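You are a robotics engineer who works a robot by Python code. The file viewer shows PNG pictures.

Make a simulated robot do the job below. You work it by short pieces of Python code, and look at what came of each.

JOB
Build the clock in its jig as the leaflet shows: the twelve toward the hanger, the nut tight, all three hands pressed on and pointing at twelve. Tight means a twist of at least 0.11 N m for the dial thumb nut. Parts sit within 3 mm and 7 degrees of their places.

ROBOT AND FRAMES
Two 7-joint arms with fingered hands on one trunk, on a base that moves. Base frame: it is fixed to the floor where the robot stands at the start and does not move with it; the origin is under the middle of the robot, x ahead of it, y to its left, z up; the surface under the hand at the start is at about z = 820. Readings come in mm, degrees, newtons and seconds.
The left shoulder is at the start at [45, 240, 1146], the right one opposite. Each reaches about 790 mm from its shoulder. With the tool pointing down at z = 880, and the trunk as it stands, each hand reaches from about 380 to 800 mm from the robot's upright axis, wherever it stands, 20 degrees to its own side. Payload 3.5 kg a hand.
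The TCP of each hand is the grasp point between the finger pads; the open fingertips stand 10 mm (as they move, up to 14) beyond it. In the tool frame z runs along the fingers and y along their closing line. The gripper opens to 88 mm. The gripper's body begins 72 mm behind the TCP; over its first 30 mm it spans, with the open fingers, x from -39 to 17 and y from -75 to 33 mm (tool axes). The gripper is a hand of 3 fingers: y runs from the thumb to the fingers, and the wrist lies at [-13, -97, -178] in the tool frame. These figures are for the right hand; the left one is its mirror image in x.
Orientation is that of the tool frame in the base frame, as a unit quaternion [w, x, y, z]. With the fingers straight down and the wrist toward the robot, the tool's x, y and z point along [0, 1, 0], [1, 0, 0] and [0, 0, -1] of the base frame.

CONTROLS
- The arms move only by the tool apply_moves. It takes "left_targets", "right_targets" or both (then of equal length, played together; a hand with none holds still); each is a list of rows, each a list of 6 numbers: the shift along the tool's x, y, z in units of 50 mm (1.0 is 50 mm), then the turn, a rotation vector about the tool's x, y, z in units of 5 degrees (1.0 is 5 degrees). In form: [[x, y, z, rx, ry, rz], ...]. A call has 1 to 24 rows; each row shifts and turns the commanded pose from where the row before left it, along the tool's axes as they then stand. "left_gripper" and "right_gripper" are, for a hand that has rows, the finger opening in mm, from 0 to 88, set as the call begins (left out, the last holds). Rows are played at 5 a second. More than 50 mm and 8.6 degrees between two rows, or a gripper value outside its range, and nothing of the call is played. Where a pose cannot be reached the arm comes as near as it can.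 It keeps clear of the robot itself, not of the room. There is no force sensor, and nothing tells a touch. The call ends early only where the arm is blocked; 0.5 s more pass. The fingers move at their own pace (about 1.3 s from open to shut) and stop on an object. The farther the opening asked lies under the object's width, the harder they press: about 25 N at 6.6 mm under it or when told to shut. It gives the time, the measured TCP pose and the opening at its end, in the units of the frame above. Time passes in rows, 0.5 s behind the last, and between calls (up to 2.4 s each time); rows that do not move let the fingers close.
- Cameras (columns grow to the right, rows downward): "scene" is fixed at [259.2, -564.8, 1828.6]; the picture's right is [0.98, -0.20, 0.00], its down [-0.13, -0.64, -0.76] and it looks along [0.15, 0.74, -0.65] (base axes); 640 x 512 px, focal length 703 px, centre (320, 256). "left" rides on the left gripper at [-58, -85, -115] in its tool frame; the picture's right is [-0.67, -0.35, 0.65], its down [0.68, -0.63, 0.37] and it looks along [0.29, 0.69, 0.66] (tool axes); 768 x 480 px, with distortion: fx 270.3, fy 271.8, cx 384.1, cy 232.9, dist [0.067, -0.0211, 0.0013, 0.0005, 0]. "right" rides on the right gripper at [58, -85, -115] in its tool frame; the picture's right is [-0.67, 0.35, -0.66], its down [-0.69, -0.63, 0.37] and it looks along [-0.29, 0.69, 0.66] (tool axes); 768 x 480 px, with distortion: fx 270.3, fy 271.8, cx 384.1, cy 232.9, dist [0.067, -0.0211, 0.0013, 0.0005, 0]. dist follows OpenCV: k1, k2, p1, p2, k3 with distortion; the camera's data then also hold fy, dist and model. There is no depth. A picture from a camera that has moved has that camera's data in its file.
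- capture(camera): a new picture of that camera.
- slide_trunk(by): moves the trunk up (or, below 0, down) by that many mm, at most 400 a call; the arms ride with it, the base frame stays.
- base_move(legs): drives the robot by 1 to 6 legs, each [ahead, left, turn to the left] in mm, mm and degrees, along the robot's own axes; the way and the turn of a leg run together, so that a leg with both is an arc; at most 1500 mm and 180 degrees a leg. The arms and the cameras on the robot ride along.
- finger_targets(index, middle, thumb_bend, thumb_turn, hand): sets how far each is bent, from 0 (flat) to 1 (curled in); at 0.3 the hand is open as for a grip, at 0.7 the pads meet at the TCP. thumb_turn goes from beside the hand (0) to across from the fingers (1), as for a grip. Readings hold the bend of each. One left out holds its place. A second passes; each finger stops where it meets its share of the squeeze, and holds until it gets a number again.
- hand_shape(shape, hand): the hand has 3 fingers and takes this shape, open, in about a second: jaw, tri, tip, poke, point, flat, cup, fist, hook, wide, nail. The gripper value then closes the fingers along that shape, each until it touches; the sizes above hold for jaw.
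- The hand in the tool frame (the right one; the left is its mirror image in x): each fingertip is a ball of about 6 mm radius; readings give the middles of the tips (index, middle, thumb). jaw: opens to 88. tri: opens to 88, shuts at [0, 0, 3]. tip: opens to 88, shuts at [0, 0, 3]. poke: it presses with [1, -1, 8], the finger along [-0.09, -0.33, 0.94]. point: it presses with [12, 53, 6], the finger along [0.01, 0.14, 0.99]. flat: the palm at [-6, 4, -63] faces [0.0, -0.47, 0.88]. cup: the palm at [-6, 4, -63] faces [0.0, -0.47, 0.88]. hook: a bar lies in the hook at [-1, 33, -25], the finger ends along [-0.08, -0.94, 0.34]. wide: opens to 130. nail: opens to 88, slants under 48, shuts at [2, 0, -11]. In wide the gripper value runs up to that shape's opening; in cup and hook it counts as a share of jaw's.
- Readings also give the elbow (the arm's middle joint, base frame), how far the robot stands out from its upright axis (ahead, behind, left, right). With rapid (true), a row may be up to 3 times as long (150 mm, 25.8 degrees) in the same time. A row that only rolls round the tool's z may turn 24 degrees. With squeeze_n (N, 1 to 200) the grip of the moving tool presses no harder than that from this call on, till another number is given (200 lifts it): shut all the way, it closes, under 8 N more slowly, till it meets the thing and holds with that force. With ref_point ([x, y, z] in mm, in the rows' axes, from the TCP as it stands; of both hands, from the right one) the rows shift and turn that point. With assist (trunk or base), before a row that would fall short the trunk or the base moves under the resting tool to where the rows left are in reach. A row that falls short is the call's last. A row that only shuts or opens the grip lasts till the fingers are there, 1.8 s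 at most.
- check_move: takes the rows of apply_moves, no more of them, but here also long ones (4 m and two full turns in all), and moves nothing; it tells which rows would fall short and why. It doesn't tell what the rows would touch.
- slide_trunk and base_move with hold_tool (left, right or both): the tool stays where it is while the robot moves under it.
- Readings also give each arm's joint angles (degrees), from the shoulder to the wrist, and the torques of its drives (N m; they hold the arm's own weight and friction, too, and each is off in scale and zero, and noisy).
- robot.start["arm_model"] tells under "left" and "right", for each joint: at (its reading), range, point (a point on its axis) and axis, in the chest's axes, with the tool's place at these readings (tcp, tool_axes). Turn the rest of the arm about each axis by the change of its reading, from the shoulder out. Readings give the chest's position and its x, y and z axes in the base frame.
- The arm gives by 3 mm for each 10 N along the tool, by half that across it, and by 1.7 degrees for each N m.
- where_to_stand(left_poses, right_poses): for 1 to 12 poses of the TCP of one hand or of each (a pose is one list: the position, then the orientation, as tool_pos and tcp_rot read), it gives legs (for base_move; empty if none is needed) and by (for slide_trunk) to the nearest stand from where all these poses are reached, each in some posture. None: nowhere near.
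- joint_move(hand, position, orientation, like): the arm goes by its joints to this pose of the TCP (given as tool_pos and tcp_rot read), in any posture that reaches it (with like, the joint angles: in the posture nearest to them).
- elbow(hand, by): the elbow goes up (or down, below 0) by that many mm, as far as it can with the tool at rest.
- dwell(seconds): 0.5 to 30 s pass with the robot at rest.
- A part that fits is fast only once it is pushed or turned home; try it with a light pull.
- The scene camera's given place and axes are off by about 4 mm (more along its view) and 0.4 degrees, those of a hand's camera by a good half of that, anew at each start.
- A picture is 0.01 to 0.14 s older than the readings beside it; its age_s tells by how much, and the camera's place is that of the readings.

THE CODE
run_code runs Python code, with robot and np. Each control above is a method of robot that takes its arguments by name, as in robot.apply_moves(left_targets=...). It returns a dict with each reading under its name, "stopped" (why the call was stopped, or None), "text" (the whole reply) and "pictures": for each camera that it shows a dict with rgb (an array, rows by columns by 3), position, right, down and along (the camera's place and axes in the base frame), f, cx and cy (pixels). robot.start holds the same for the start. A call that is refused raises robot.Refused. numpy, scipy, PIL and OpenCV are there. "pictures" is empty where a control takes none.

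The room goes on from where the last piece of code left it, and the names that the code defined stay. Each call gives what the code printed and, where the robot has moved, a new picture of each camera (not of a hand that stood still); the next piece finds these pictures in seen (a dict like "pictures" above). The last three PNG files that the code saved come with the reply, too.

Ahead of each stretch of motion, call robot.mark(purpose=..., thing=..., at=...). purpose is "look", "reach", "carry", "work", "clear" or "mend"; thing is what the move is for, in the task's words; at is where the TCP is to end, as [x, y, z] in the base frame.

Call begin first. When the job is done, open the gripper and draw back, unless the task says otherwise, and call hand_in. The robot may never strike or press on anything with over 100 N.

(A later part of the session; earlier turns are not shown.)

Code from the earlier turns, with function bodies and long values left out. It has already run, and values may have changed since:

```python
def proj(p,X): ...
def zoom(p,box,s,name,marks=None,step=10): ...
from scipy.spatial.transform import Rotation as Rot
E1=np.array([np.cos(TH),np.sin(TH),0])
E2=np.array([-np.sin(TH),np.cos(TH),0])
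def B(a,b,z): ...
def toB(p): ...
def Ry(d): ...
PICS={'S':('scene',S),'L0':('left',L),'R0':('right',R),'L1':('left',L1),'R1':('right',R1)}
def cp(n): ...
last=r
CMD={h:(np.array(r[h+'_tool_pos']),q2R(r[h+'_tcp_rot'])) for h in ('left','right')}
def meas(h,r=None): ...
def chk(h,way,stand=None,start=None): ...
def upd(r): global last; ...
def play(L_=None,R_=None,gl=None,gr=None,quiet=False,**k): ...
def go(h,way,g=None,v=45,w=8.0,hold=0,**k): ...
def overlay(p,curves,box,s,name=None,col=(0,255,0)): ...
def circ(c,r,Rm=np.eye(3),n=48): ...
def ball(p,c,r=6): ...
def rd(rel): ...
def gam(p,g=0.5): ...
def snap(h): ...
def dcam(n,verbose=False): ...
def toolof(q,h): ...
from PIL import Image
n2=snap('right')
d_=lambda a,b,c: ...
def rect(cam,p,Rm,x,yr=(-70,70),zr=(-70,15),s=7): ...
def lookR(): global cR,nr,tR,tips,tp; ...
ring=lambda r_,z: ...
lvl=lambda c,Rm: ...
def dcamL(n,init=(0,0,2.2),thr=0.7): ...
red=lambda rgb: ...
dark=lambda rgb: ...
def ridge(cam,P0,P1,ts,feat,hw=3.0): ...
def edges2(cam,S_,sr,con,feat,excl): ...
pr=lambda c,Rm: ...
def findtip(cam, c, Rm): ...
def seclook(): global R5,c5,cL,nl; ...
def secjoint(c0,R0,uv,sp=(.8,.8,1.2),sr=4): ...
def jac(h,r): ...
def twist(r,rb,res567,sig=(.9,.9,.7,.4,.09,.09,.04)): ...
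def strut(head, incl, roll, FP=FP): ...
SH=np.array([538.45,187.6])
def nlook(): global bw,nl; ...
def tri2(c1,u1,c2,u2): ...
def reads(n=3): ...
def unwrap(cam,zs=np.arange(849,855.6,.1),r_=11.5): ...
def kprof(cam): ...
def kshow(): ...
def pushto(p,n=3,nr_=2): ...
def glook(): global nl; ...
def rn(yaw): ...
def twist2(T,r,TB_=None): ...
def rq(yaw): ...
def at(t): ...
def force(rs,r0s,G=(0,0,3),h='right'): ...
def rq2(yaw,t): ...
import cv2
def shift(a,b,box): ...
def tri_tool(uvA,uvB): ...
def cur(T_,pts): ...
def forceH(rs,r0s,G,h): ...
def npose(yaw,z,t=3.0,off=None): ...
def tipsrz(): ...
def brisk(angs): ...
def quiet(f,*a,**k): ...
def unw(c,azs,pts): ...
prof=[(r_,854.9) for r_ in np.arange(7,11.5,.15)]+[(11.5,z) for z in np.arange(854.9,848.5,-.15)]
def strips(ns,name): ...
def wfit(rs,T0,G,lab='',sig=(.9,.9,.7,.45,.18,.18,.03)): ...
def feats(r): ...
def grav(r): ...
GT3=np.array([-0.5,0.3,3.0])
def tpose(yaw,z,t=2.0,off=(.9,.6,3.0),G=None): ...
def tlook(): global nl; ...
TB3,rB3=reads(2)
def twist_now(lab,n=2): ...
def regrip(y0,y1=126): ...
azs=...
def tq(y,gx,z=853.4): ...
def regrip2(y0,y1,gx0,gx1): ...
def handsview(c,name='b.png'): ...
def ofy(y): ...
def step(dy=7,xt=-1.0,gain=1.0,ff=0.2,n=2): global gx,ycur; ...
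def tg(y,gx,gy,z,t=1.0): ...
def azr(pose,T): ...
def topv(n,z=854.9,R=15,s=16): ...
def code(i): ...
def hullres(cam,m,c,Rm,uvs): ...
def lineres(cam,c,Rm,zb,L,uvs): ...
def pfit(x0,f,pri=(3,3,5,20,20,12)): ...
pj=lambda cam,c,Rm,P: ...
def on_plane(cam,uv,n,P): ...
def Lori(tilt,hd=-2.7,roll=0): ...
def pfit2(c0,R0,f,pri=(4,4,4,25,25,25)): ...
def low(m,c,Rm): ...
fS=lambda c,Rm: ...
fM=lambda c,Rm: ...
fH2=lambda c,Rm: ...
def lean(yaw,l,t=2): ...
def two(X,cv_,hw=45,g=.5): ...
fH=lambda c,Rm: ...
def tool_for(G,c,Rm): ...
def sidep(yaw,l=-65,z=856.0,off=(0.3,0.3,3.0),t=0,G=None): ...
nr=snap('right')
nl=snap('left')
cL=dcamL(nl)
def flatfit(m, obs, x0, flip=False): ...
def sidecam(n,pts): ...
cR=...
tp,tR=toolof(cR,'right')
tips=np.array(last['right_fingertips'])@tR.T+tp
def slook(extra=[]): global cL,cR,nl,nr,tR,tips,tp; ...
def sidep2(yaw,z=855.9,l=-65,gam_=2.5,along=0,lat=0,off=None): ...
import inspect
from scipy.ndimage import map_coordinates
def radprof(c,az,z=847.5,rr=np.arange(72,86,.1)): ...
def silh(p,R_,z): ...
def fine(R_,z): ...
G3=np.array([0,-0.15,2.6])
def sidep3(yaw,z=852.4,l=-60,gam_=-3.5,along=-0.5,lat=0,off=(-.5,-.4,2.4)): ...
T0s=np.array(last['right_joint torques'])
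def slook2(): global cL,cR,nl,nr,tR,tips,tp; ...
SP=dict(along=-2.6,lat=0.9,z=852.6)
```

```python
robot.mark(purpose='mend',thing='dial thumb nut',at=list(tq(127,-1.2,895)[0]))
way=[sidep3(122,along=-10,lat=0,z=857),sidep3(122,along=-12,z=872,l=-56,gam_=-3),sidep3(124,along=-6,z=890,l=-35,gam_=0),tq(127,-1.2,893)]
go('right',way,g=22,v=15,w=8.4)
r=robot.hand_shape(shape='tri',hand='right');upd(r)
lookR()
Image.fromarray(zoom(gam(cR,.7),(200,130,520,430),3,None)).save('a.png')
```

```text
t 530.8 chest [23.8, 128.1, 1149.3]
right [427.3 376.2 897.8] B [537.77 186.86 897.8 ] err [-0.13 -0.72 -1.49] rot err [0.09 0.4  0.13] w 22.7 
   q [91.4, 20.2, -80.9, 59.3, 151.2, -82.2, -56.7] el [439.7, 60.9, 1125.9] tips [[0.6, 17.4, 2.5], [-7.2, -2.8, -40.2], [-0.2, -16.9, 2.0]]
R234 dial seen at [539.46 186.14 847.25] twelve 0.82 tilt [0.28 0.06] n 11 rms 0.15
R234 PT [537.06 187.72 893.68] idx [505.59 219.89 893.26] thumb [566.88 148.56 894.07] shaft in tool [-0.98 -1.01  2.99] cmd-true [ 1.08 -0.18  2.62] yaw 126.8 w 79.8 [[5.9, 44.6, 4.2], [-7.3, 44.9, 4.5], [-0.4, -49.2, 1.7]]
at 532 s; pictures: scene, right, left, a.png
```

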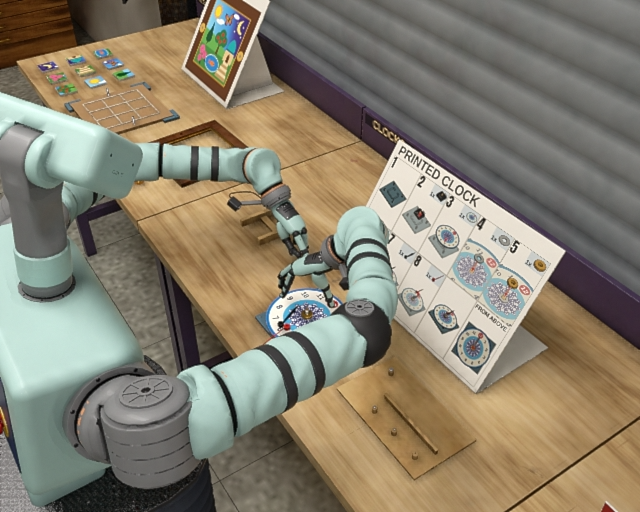

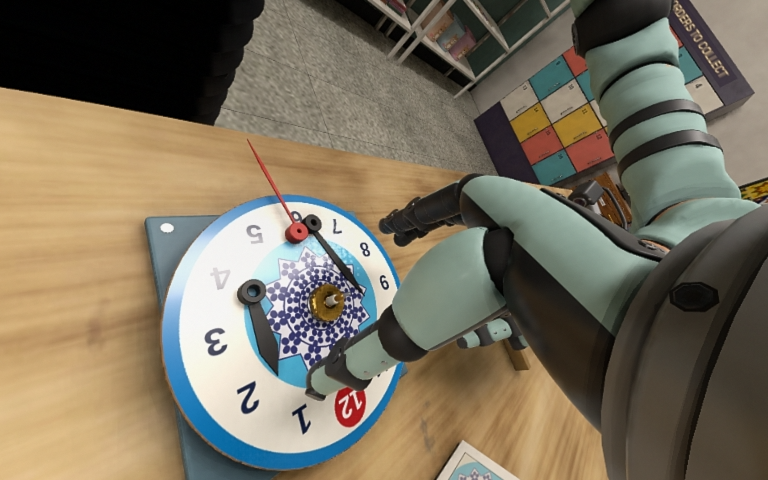

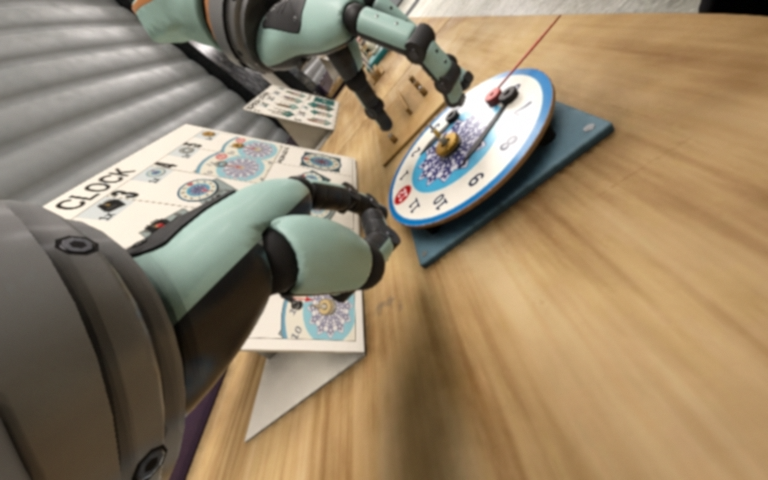

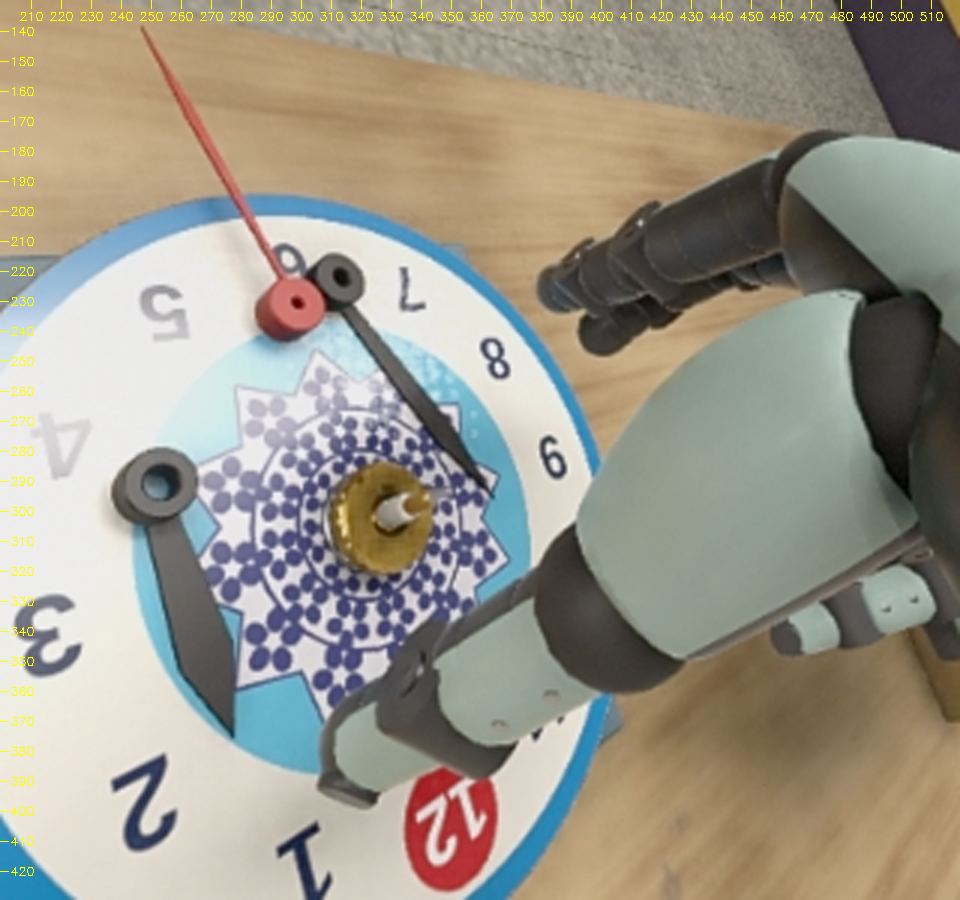

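```python
robot.mark(purpose='reach',thing='dial thumb nut',at=list(tq(127,-1.2,853.4)[0]))
ps=[tq(127,-1.2,z) for z in (890,885,879,872,865,859,855,853.4,853.4)]
play(R_=ps,gr=27.5)
o=tlook();rPre=last
wfit([last],TB3.mean(0)+grav(last)-grav(rB3),GT3,'open')
strips(['R224','R226',nr],'b.png')
```

```text
t 533.8 chest [24.5, 128.6, 1147.4]
right [428.5 377.5 857.7] B [539.37 187.61 857.7 ] err [ 1.07  0.58 -1.99] rot err [0.1  0.15 0.13] w 27.5 
   q [84.8, 16.8, -74.8, 55.4, 142.9, -84.6, -56.9] el [430.5, 64.4, 1087.4] tips [[8.1, 19.9, 3.9], [-8.1, 18.6, 3.1], [-0.5, -19.5, 1.8]]
R235 dial seen at [540.02 185.92 849.6 ] twelve 0.92 tilt [0.13 0.23] n 7 rms 0.75
R235 PT [538.36 187.56 854.16] idx [519.93 198.63 853.67] thumb [550.48 172.24 854.93] shaft in tool [-0.03 -0.1   3.  ] cmd-true [-0.23 -0.02  2.53] yaw 126.9 w 27.5 [[8.1, 19.9, 3.9], [-8.1, 18.6, 3.1], [-0.5, -19.5, 1.8]]
idx r 21.6 az 149 z 853.7; mid r 20.3 az 104 z 854.5; thumb r 19.5 az -52 z 854.9; nut in tool [-0.1  -0.01  2.36]
open dtau [-1.06 -0.38 -0.72 -0.32 -0.15 -0.08 -0.06] F [ 0.2  0.4 -2.5] twist cw -0.034 +- 0.064 chi [ 0.1  0.1  0.1  0.5 -0.4  0.1  0.   0.   0.1]
at 534 s; pictures: scene, right, a.png, c.png, b.png
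```

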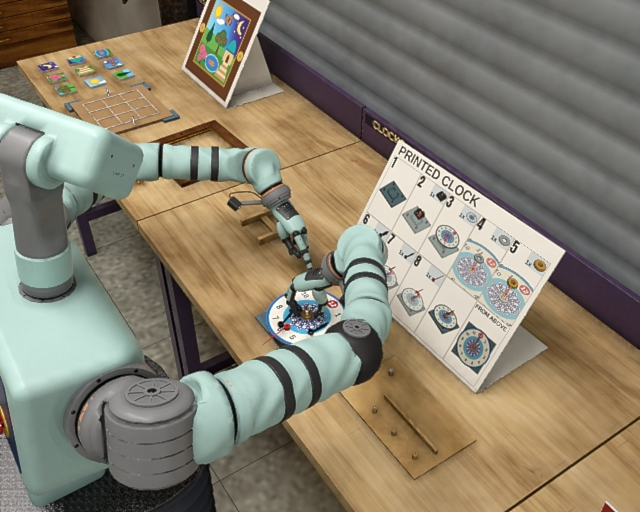

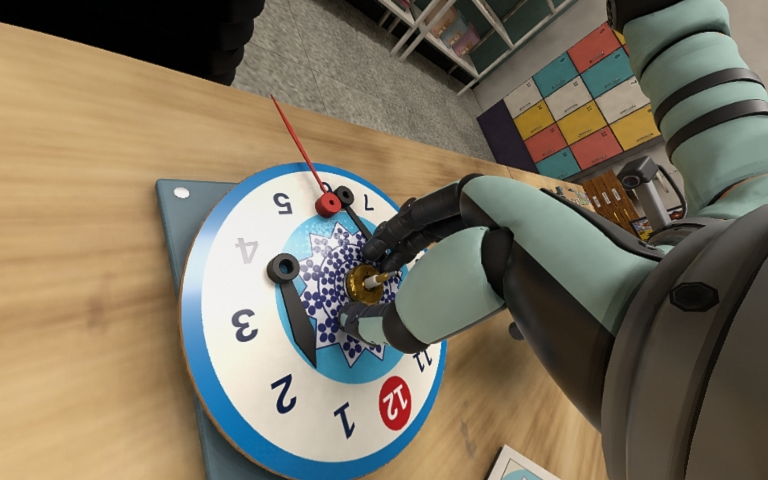

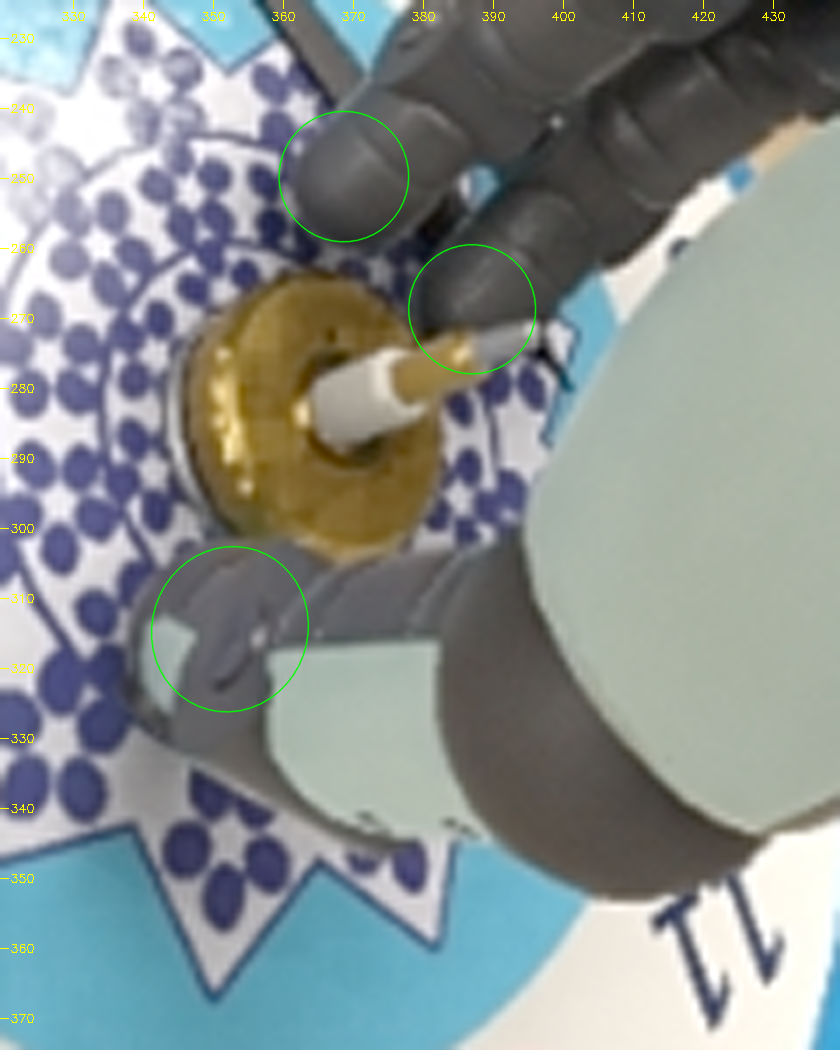

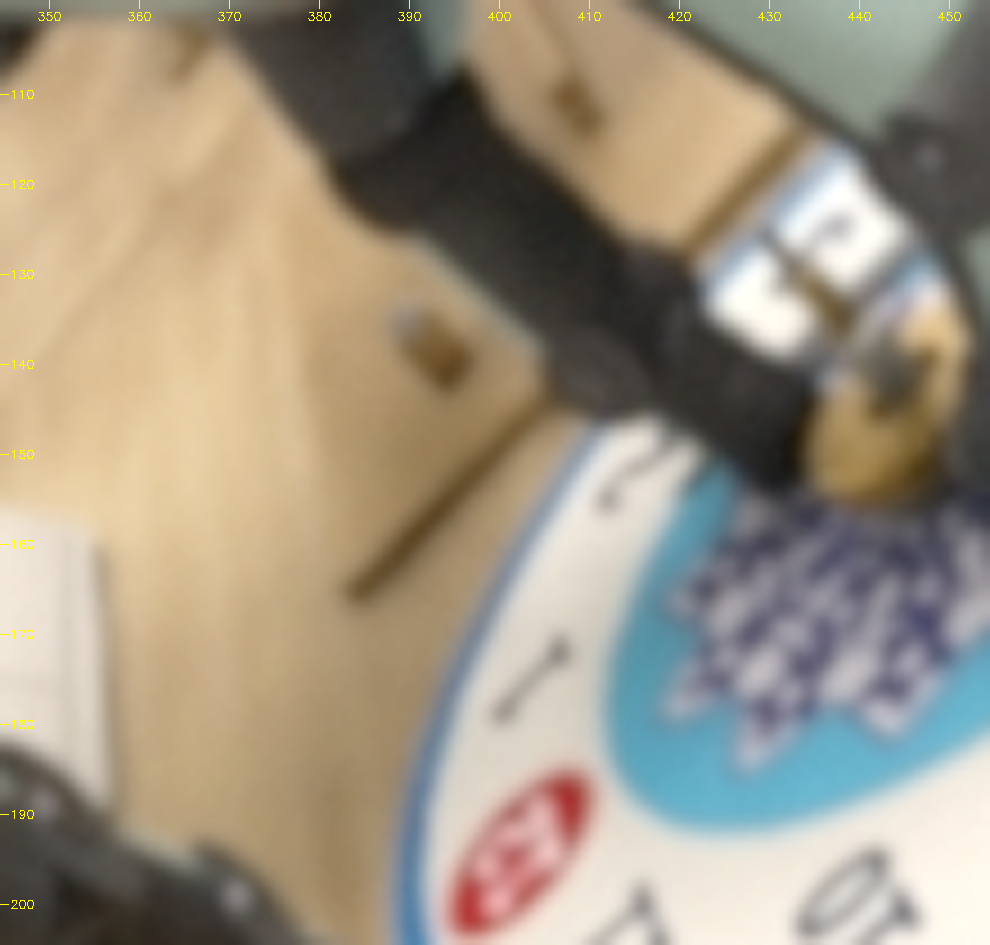

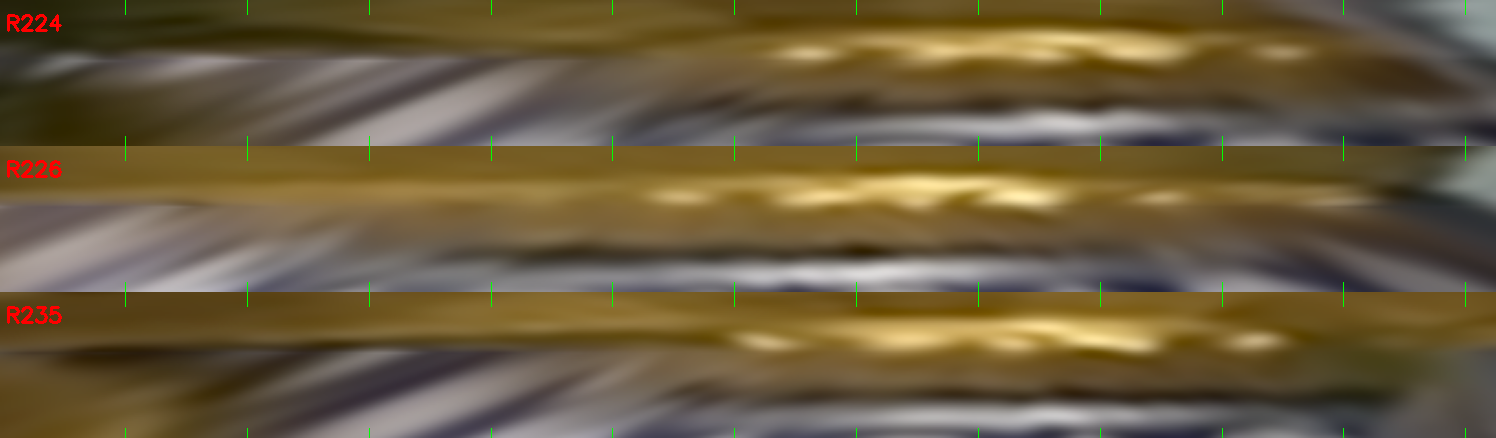

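```python
robot.mark(purpose='work',thing='dial thumb nut',at=list(tq(93,-1.2,853.4)[0]))
nPre=nr
play(R_=[tq(127,-1.2,853.4),tq(110,-1.2,853.4),tq(93,-1.2,853.4)],gr=7.3,squeeze_n=25,rapid=True)
rEnd=last;PICS['R900']=('right',last['pictures']['right'])
play(R_=[tq(93,-1.2,855)]*2,gr=26,quiet=True)
wfit([rEnd],TB3.mean(0)+grav(rEnd)-grav(rB3),GT3,'end of stroke');print(rEnd['right_fingertips'],rEnd['right_gripper_width'])
wfit([last],TB3.mean(0)+grav(last)-grav(rB3),GT3,'open')
PICS['RE1']=PICS.pop('R900')
o=tlook()
strips(['R226',nPre,'RE1',nr],'b.png')
```

```text
t 535.5 chest [24.3, 128.7, 1148.0]
right [427.7 376.2 860.3] B [538.14 186.71 860.3 ] err [-0.46 -1.35  0.61] rot err [0.12 0.27 0.34] w 9.8 
   q [85.6, 28.7, -82.5, 79.0, 119.1, -50.5, -23.2] el [458.2, 9.3, 1105.6] tips [[6.7, 9.2, 2.3], [-8.0, 3.9, 0.1], [-2.7, -5.2, 0.4]]
Traceback (most recent call last):
  File "code452", line 4, in <module>
    rEnd=last;PICS['R900']=('right',last['pictures']['right'])
                                    ~~~~~~~~~~~~~~~~^^^^^^^^^
KeyError: 'right'
at 536 s; pictures: scene, right
```

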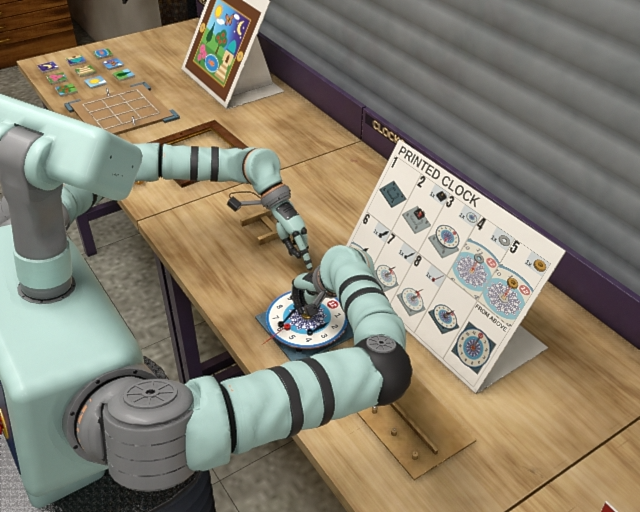

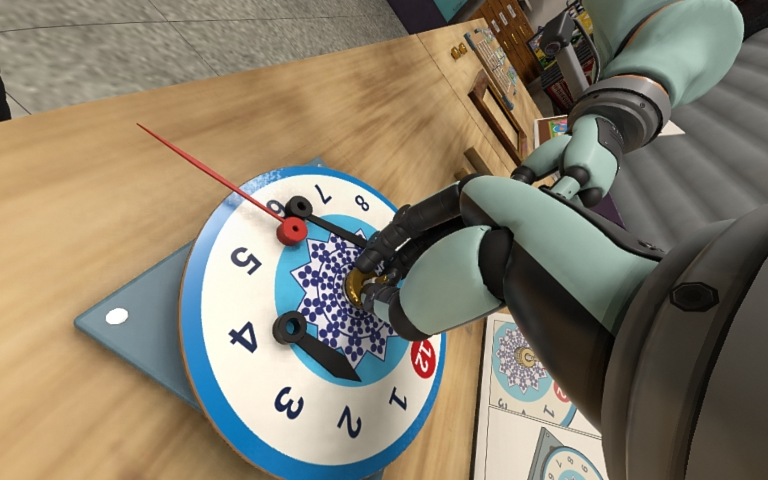

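```python
wfit([rEnd],TB3.mean(0)+grav(rEnd)-grav(rB3),GT3,'end of stroke');print(rEnd['right_fingertips'],rEnd['right_gripper_width'])
o=tlook()
strips(['R226',nPre,nr],'b.png')
```

```text
end of stroke dtau [-1.16  0.74 -1.9  -1.06 -0.64 -0.1  -0.16] F [ 3.   1.  -5.3] twist cw -0.033 +- 0.063 chi [-0.3 -0.4  0.6 -0.3  0.  -0.3  0.   0.  -0. ]
[[6.7, 9.2, 2.3], [-8.0, 3.9, 0.1], [-2.7, -5.2, 0.4]] 9.8
R236 dial seen at [539.21 185.74 848.82] twelve -0.11 tilt [0.16 0.29] n 11 rms 0.22
R236 PT [537.37 188.04 855.68] idx [530.06 196.74 856.63] thumb [540.42 182.98 858.15] shaft in tool [-1.04 -0.62  2.98] cmd-true [ 1.7  -0.18  1.01] yaw 93.9 w 9.8 [[6.7, 9.2, 2.3], [-8.0, 3.9, 0.1], [-2.7, -5.2, 0.4]]
idx r 12.4 az 133 z 856.6; mid r 8.2 az 36 z 858.7; thumb r 5.0 az -67 z 858.1; nut in tool [-1.05 -0.54  3.87]
at 536 s; pictures: a.png, c.png, b.png
```

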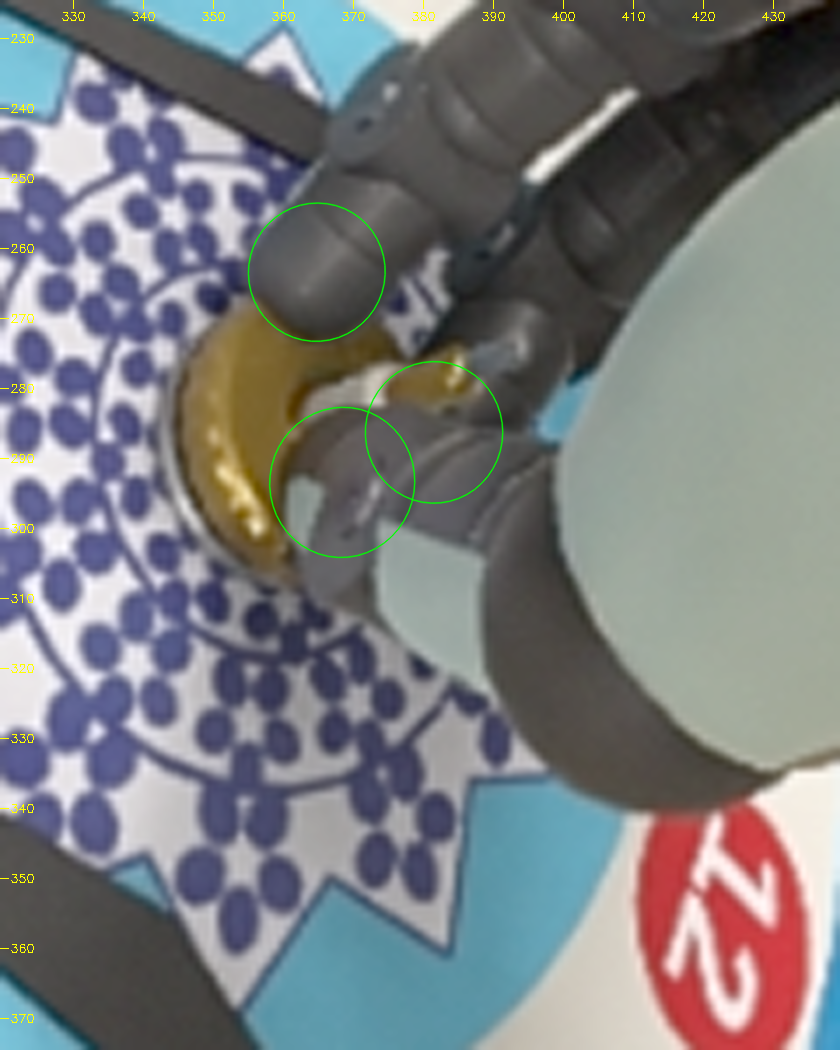

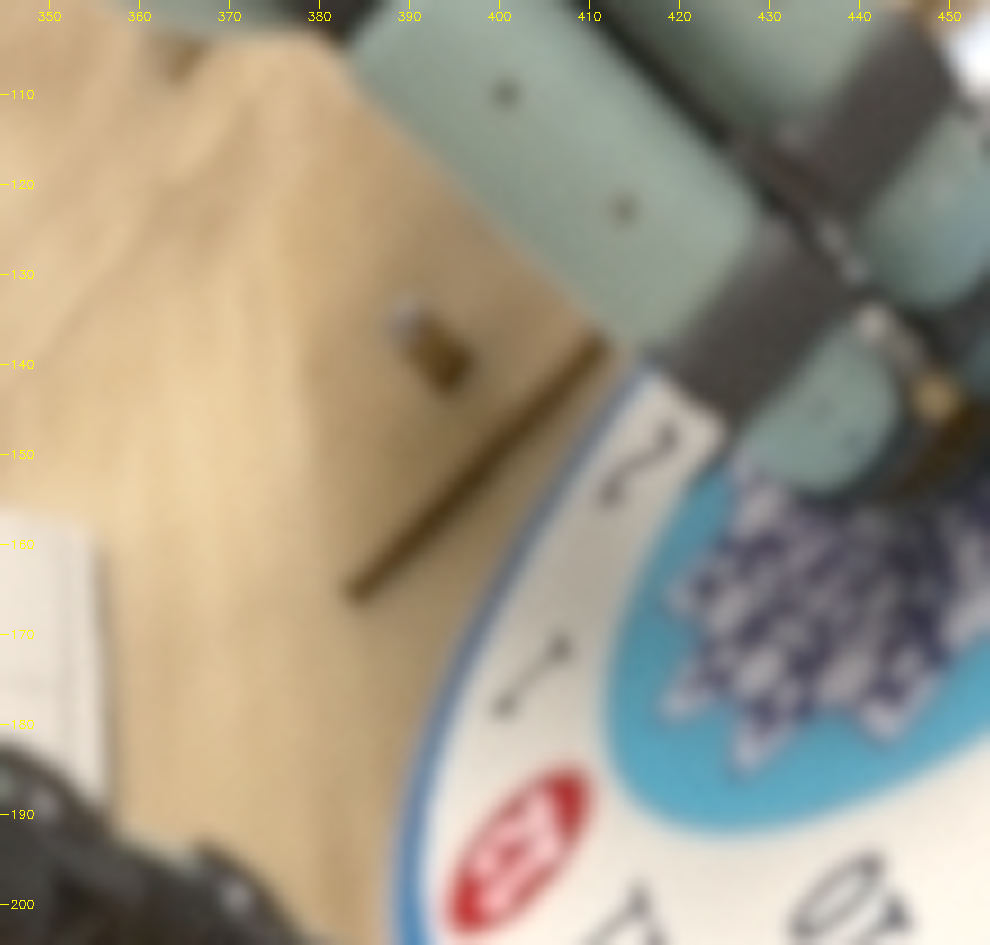

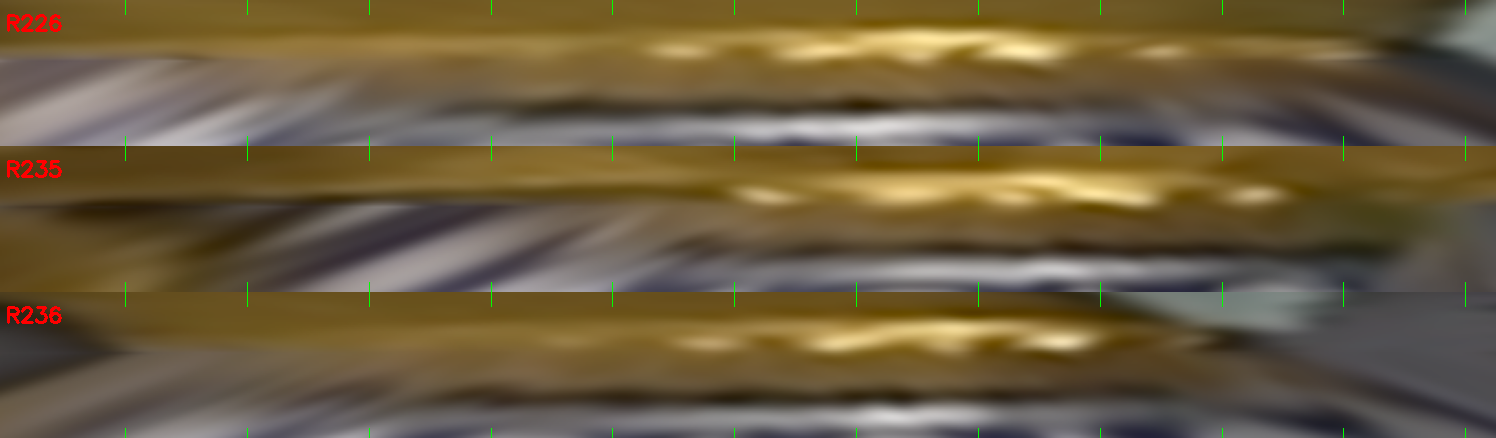

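```python
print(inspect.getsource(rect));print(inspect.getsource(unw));print(azs[[0,-1]],prof if len(prof)<8 else (prof[0],prof[len(prof)//2],prof[-1],len(prof)))
def localcam(n,ref='R226',ctr=(-15,-17),hw=11):
    c=quiet(dcam,n);c0=quiet(dcam,ref);X=B(SH[0]+ctr[0],SH[1]+ctr[1],847.5);s=8
    a=rect(c0,X,E1,E2,hw,s);b=rect(c,X,E1,E2,hw+2,s)
    yy,xx=np.mgrid[:a.shape[0],:a.shape[1]];rr=np.hypot(xx/s-hw+ctr[0],yy/s-hw+ctr[1]);mk=(rr>15).astype(a.dtype)
    m=cv2.matchTemplate(cv2.GaussianBlur(b,(0,0),3),cv2.GaussianBlur(a,(0,0),3),cv2.TM_CCOEFF_NORMED,mask=(mk if a.ndim==2 else np.dstack([mk]*3)));i,j=np.unravel_index(m.argmax(),m.shape)
    di=.5*(m[i-1,j]-m[i+1,j])/(m[i-1,j]-2*m[i,j]+m[i+1,j]);dj=.5*(m[i,j-1]-m[i,j+1])/(m[i,j-1]-2*m[i,j]+m[i,j+1])
    dd=np.array([j+dj,i+di])/s-2;print(n,'shift',dd.round(2),'ncc %.2f'%m.max())
    q=dict(c);q['position']=c['position']-d_(dd[0],dd[1],0);return q
def strips2(ns,name):
    ims=[]
    for n in ns:
        c=localcam(n);U=unw(c,azs,prof);U=(255*(np.clip(U,0,255)/255)**.75).astype(np.uint8)
        U=cv2.resize(U,None,fx=2.2,fy=2,interpolation=cv2.INTER_CUBIC).copy()
        for k in range(-15,0):
            x=int((6.95+k*360/26-azs[0])/.25*2.2);cv2.line(U,(x,0),(x,14),(0,255,0),1);cv2.line(U,(x,U.shape[0]-10),(x,U.shape[0]),(0,255,0),1)
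        cv2.putText(U,n,(5,30),0,.7,(255,0,0),2);ims.append(U)
    Image.fromarray(np.vstack(ims)).save(name)
n2=snap('right')
strips2(['R224','R225','R226','R235','R236',n2],'b.png')
```

```text
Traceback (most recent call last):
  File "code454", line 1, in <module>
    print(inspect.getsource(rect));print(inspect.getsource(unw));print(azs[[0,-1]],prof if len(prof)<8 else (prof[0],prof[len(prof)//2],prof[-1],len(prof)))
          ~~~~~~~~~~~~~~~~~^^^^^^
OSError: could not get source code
at 536 s; pictures: none, as the robot has not moved
```

```python
print(azs[[0,-1]],np.array(prof)[[0,len(prof)//2,-1]],len(prof))
def rect2(c,X,hw,s):
    g=(np.arange(int(2*hw*s))+.5)/s-hw;a,b=np.meshgrid(g,g);P_=X+a.reshape(-1,1)*E1+b.reshape(-1,1)*E2;uv=proj(c,P_)
    im=c['rgb'].astype(np.float32).mean(2);return map_coordinates(im,[uv[:,1],uv[:,0]],order=3,mode='nearest').reshape(a.shape).astype(np.float32)
def localcam(n,ref='R226',ctr=(-15,-17),hw=11):
    c=quiet(dcam,n);c0=quiet(dcam,ref);X=B(SH[0]+ctr[0],SH[1]+ctr[1],847.5);s=8
    a=rect2(c0,X,hw,s);b=rect2(c,X,hw+2,s)
    yy,xx=np.mgrid[:a.shape[0],:a.shape[1]];rr=np.hypot(xx/s-hw+ctr[0],yy/s-hw+ctr[1]);mk=(rr>15).astype(np.float32)
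    m=cv2.matchTemplate(cv2.GaussianBlur(b,(0,0),3),cv2.GaussianBlur(a,(0,0),3),cv2.TM_CCOEFF_NORMED,mask=mk);i,j=np.unravel_index(m.argmax(),m.shape)
    di=.5*(m[i-1,j]-m[i+1,j])/(m[i-1,j]-2*m[i,j]+m[i+1,j]);dj=.5*(m[i,j-1]-m[i,j+1])/(m[i,j-1]-2*m[i,j]+m[i,j+1])
    dd=np.array([j+dj,i+di])/s-2;print(n,'shift',dd.round(2),'ncc %.2f'%m.max())
    q=dict(c);q['position']=c['position']-d_(dd[0],dd[1],0);return q
def strips2(ns,name):
    ims=[]
    for n in ns:
        c=localcam(n);U=unw(c,azs,prof);U=(255*(np.clip(U,0,255)/255)**.75).astype(np.uint8)
        U=cv2.resize(U,None,fx=2.2,fy=2,interpolation=cv2.INTER_CUBIC).copy()
        for k in range(-15,0):
            x=int((6.95+k*360/26-azs[0])/.25*2.2);cv2.line(U,(x,0),(x,14),(0,255,0),1);cv2.line(U,(x,U.shape[0]-10),(x,U.shape[0]),(0,255,0),1)
        cv2.putText(U,n,(5,30),0,.7,(255,0,0),2);ims.append(U)
    Image.fromarray(np.vstack(ims)).save(name)
n2=snap('right')
strips2(['R224','R225','R226','R235','R236',n2],'b.png')
```

```text
[-215.    -45.25] [[  7.  854.9]
 [ 11.5 854. ]
 [ 11.5 848.6]] 73
R224 shift [-0.05 -0.05] ncc 0.75
R225 shift [-0.08 -0.04] ncc 0.72
R226 shift [-0.  0.] ncc 1.00
R235 shift [0.05 0.03] ncc 0.79
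R236 shift [-0.03  0.04] ncc 0.99
R237 shift [-0.03  0.04] ncc 0.99
at 536 s; pictures: b.png
```

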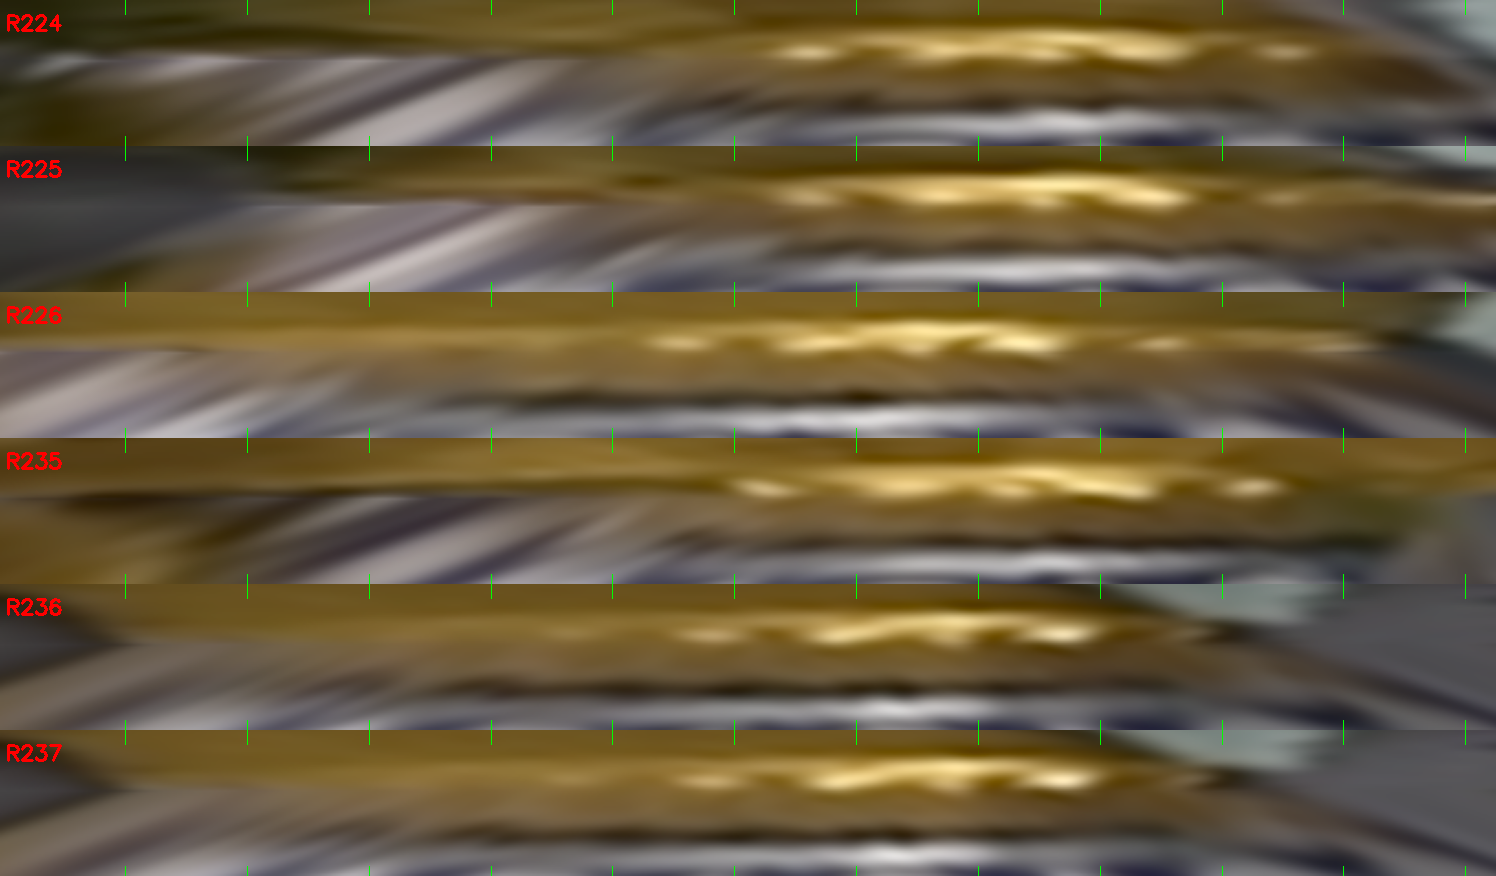

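```python
def tq2(y,z,gx=-0.6): 
    p_,R_=tq(y,gx,z);return p_+d_(0,-0.6,0),R_
robot.mark(purpose='mend',thing='dial thumb nut',at=list(tq2(96,852.8)[0]))
play(R_=[tq2(94,856),tq2(95,857),tq2(96,856),tq2(96,854),tq2(96,852.8)],gr=27.5,squeeze_n=25)
o=tlook();rPre=last;nPre=nr
wfit([last],TB3.mean(0)+grav(last)-grav(rB3),GT3,'open')
strips2(['R226','R236',nr],'b.png')
```

```text
t 537.0 chest [23.8, 127.6, 1147.1]
right [429.4 376.4 857.6] B [539.79 186.25 857.6 ] err [ 0.51 -0.8  -1.49] rot err [-0.02  0.34 -0.29] w 27.0 
   q [85.0, 27.9, -81.3, 77.3, 121.2, -53.1, -26.5] el [455.2, 14.2, 1100.1] tips [[7.4, 18.8, 2.3], [-6.9, 19.3, 2.5], [-0.5, -21.0, 2.6]]
R238 dial seen at [539.58 185.53 848.85] twelve -0.18 tilt [0.26 0.31] n 9 rms 0.24
R238 PT [539.29 187.54 854.77] idx [529.87 205.38 855.9 ] thumb [542.11 166.72 854.67] shaft in tool [0.84 0.06 3.  ] cmd-true [ 0.32 -0.28  1.33] yaw 96.3 w 27.0 [[7.4, 18.8, 2.3], [-6.9, 19.3, 2.5], [-0.5, -21.0, 2.6]]
idx r 19.7 az 116 z 855.9; mid r 20.6 az 74 z 855.7; thumb r 21.2 az -80 z 854.7; nut in tool [0.83 0.16 2.97]
open dtau [-0.54 -1.42 -0.87 -0.24 -0.05  0.07 -0.03] F [ 0.6  2.3 -3.3] twist cw 0.001 +- 0.062 chi [-0.5  0.5  0.2  0.5 -0.3  0.2 -0.  -0.1  0. ]
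R226 shift [-0.  0.] ncc 1.00
R236 shift [-0.03  0.04] ncc 0.99
R238 shift [-0.03  0.05] ncc 0.99
at 537 s; pictures: scene, right, a.png, c.png, b.png
```

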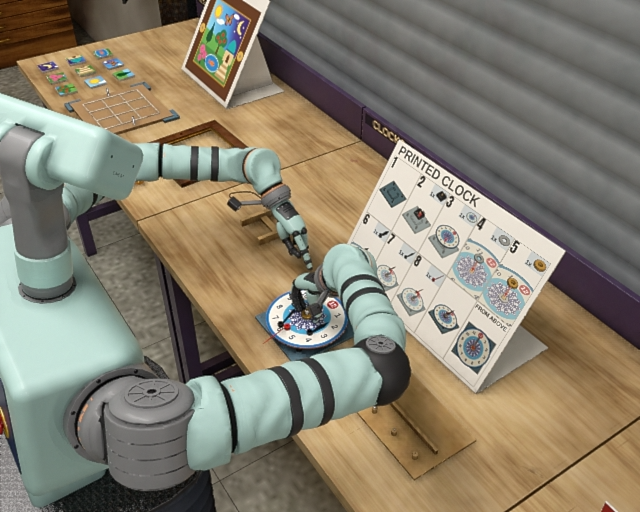

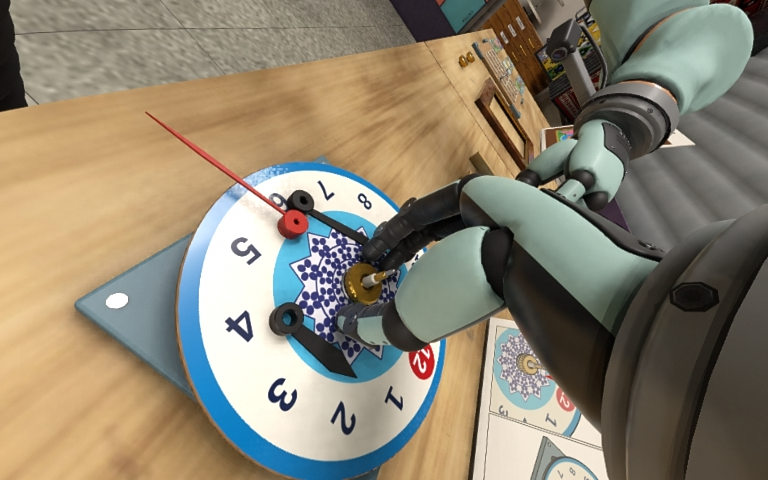

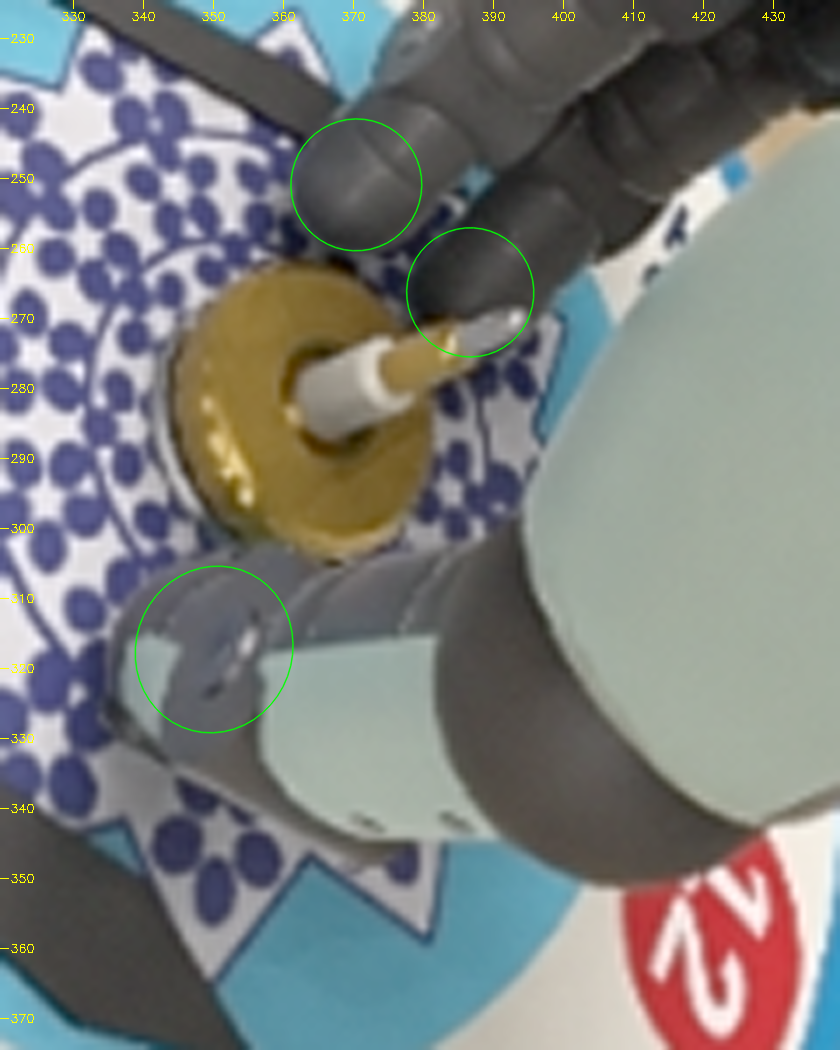

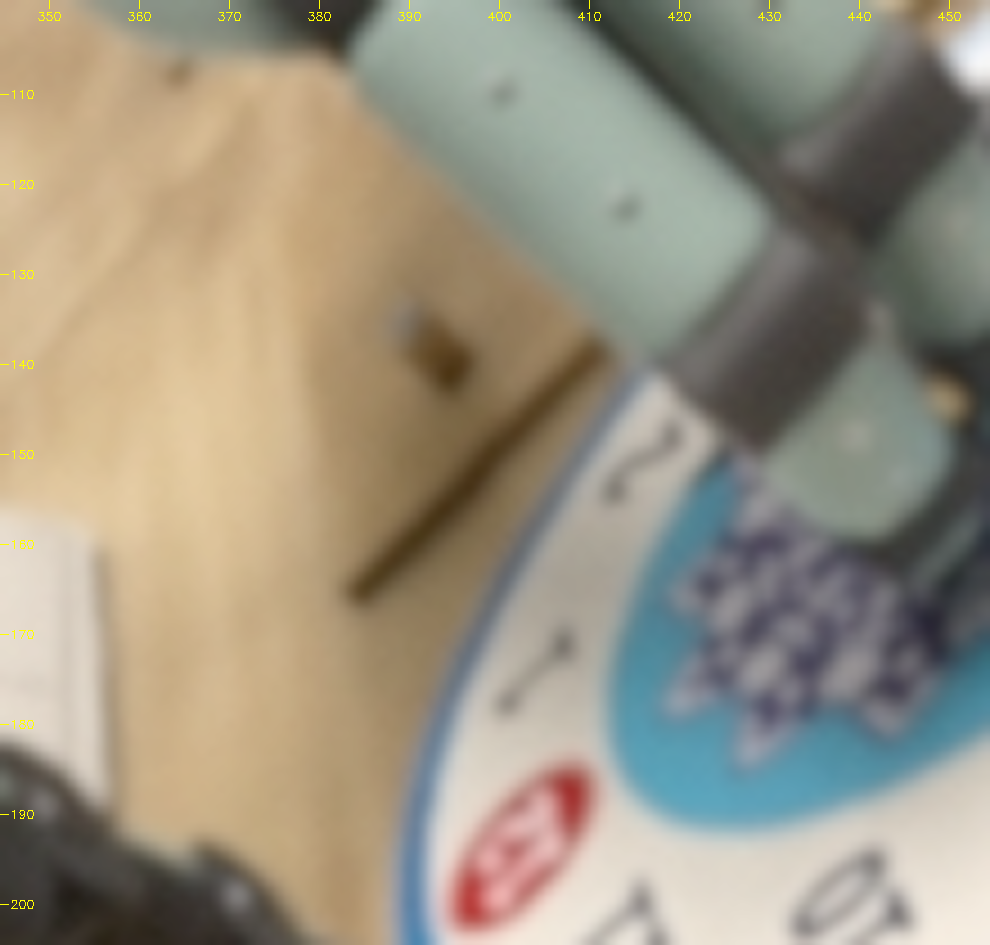

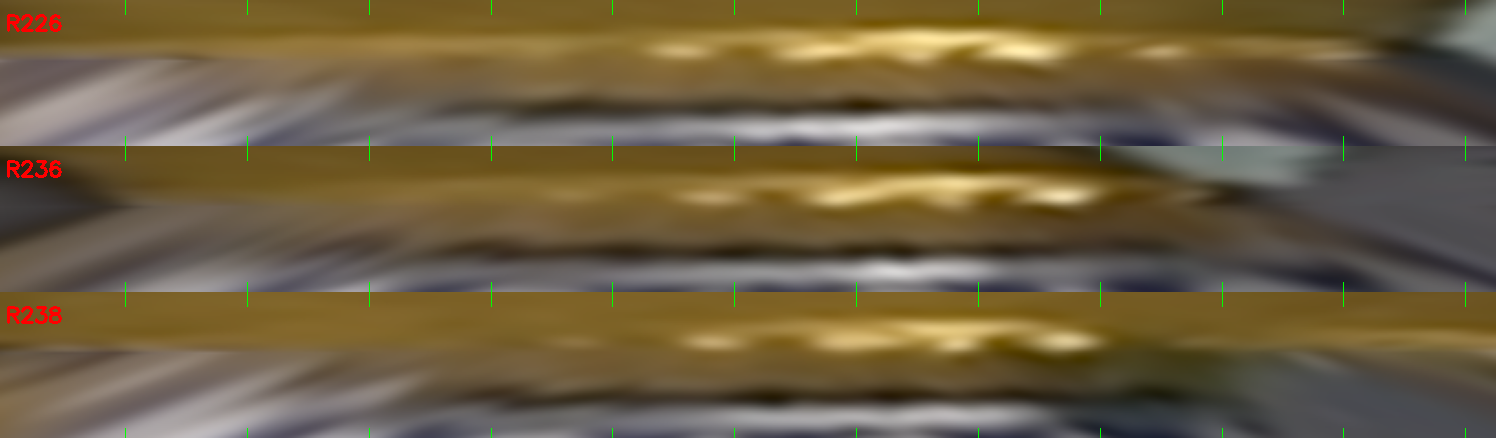

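```python
def tq3(y,z=852.0,t=-1.0):
    p_,R_=tpose(y,z,t,off=ofy(y),G=np.array([-0.6,0.3,3.0]));return p_+d_(-1.3,-0.6,0),R_
def tipsr(r):
    p_,Rm=meas('right',r);T=np.array(r['right_fingertips'])@Rm.T+p_-d_(.4,-1.2,0);o=[]
    for k in range(3):
        b=toB(T[k]);v=b[:2]-SH;o.append((round(np.hypot(*v),1),round(np.degrees(np.arctan2(v[1],v[0]))),round(b[2],1)))
    return np.array(o)
def tw(r,lab): wfit([r],TB3.mean(0)+grav(r)-grav(rB3),GT3,lab+' w%.1f %s'%(r['right_gripper_width'],tipsr(r).tolist()))
robot.mark(purpose='work',thing='dial thumb nut',at=list(tq3(71)[0]))
play(R_=[tq3(96)],quiet=True);ra=last
play(R_=[tq3(96)],gr=8,squeeze_n=25,quiet=True);rb=last;rs=[ra,rb]
if tipsr(rb)[:,0].min()>11.5:
    play(R_=[tq3(y) for y in (87.7,79.4,71.1)],quiet=True);rs.append(last)
    y_=71.1
else: y_=96
play(R_=[tq3(y_,854),tq3(y_,857)],gr=25,quiet=True);rs.append(last)
for r in rs: tw(r,'t%.1f'%r['t'])
o=tlook()
strips2(['R226','R238',nr],'b.png')
```

```text
t537.7 w27.9 [[21.5, 115.0, 854.9], [21.8, 77.0, 854.1], [17.3, -84.0, 855.3]] dtau [-2.96 -0.17 -1.55 -0.14 -0.22 -0.38 -0.1 ] F [-0.   0.3 -5.3] twist cw -0.085 +- 0.060 chi [ 0.9 -0.4 -0.6  0.1 -0.3 -0.1  0.1  0.1  0.1]
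t539.0 w14.1 [[12.1, 124.0, 852.2], [9.1, 37.0, 856.9], [9.8, -93.0, 856.4]] dtau [-2.48 -3.77 -1.38  1.26  0.32  0.5   0.14] F [-1.6  6.7 -7.2] twist cw 0.115 +- 0.060 chi [-0.  -0.1  0.  -0.2  0.1 -0.  -0.   0.  -0. ]
t540.0 w20.0 [[18.1, 119.0, 858.3], [11.6, 54.0, 862.9], [8.9, -100.0, 861.2]] dtau [ 0.23 -0.15 -0.01  0.21 -0.02  0.14  0.03] F [ 0.1  0.7 -0.2] twist cw 0.033 +- 0.060 chi [-0.2 -0.1  0.2 -0.4  0.3 -0.1 -0.   0.  -0.1]
R239 dial seen at [538.87 185.75 848.19] twelve 0.93 tilt [0.18 0.2 ] n 11 rms 0.22
R239 PT [538.59 188.   857.63] idx [530.53 203.1  857.14] thumb [537.48 178.38 860.03] shaft in tool [ 0.18 -0.48  3.  ] cmd-true [-0.27 -0.74  2.68] yaw 95.4 w 20.0 [[6.6, 15.8, 3.3], [-8.1, 7.8, -1.2], [2.0, -9.5, 0.7]]
idx r 17.4 az 117 z 857.1; mid r 11.7 az 50 z 861.8; thumb r 9.3 az -96 z 860.0; nut in tool [ 0.18 -0.35  5.83]
R226 shift [-0.  0.] ncc 1.00
R238 shift [-0.03  0.05] ncc 0.99
R239 shift [-0.08  0.03] ncc 0.99
at 540 s; pictures: scene, right, a.png, c.png, b.png
```

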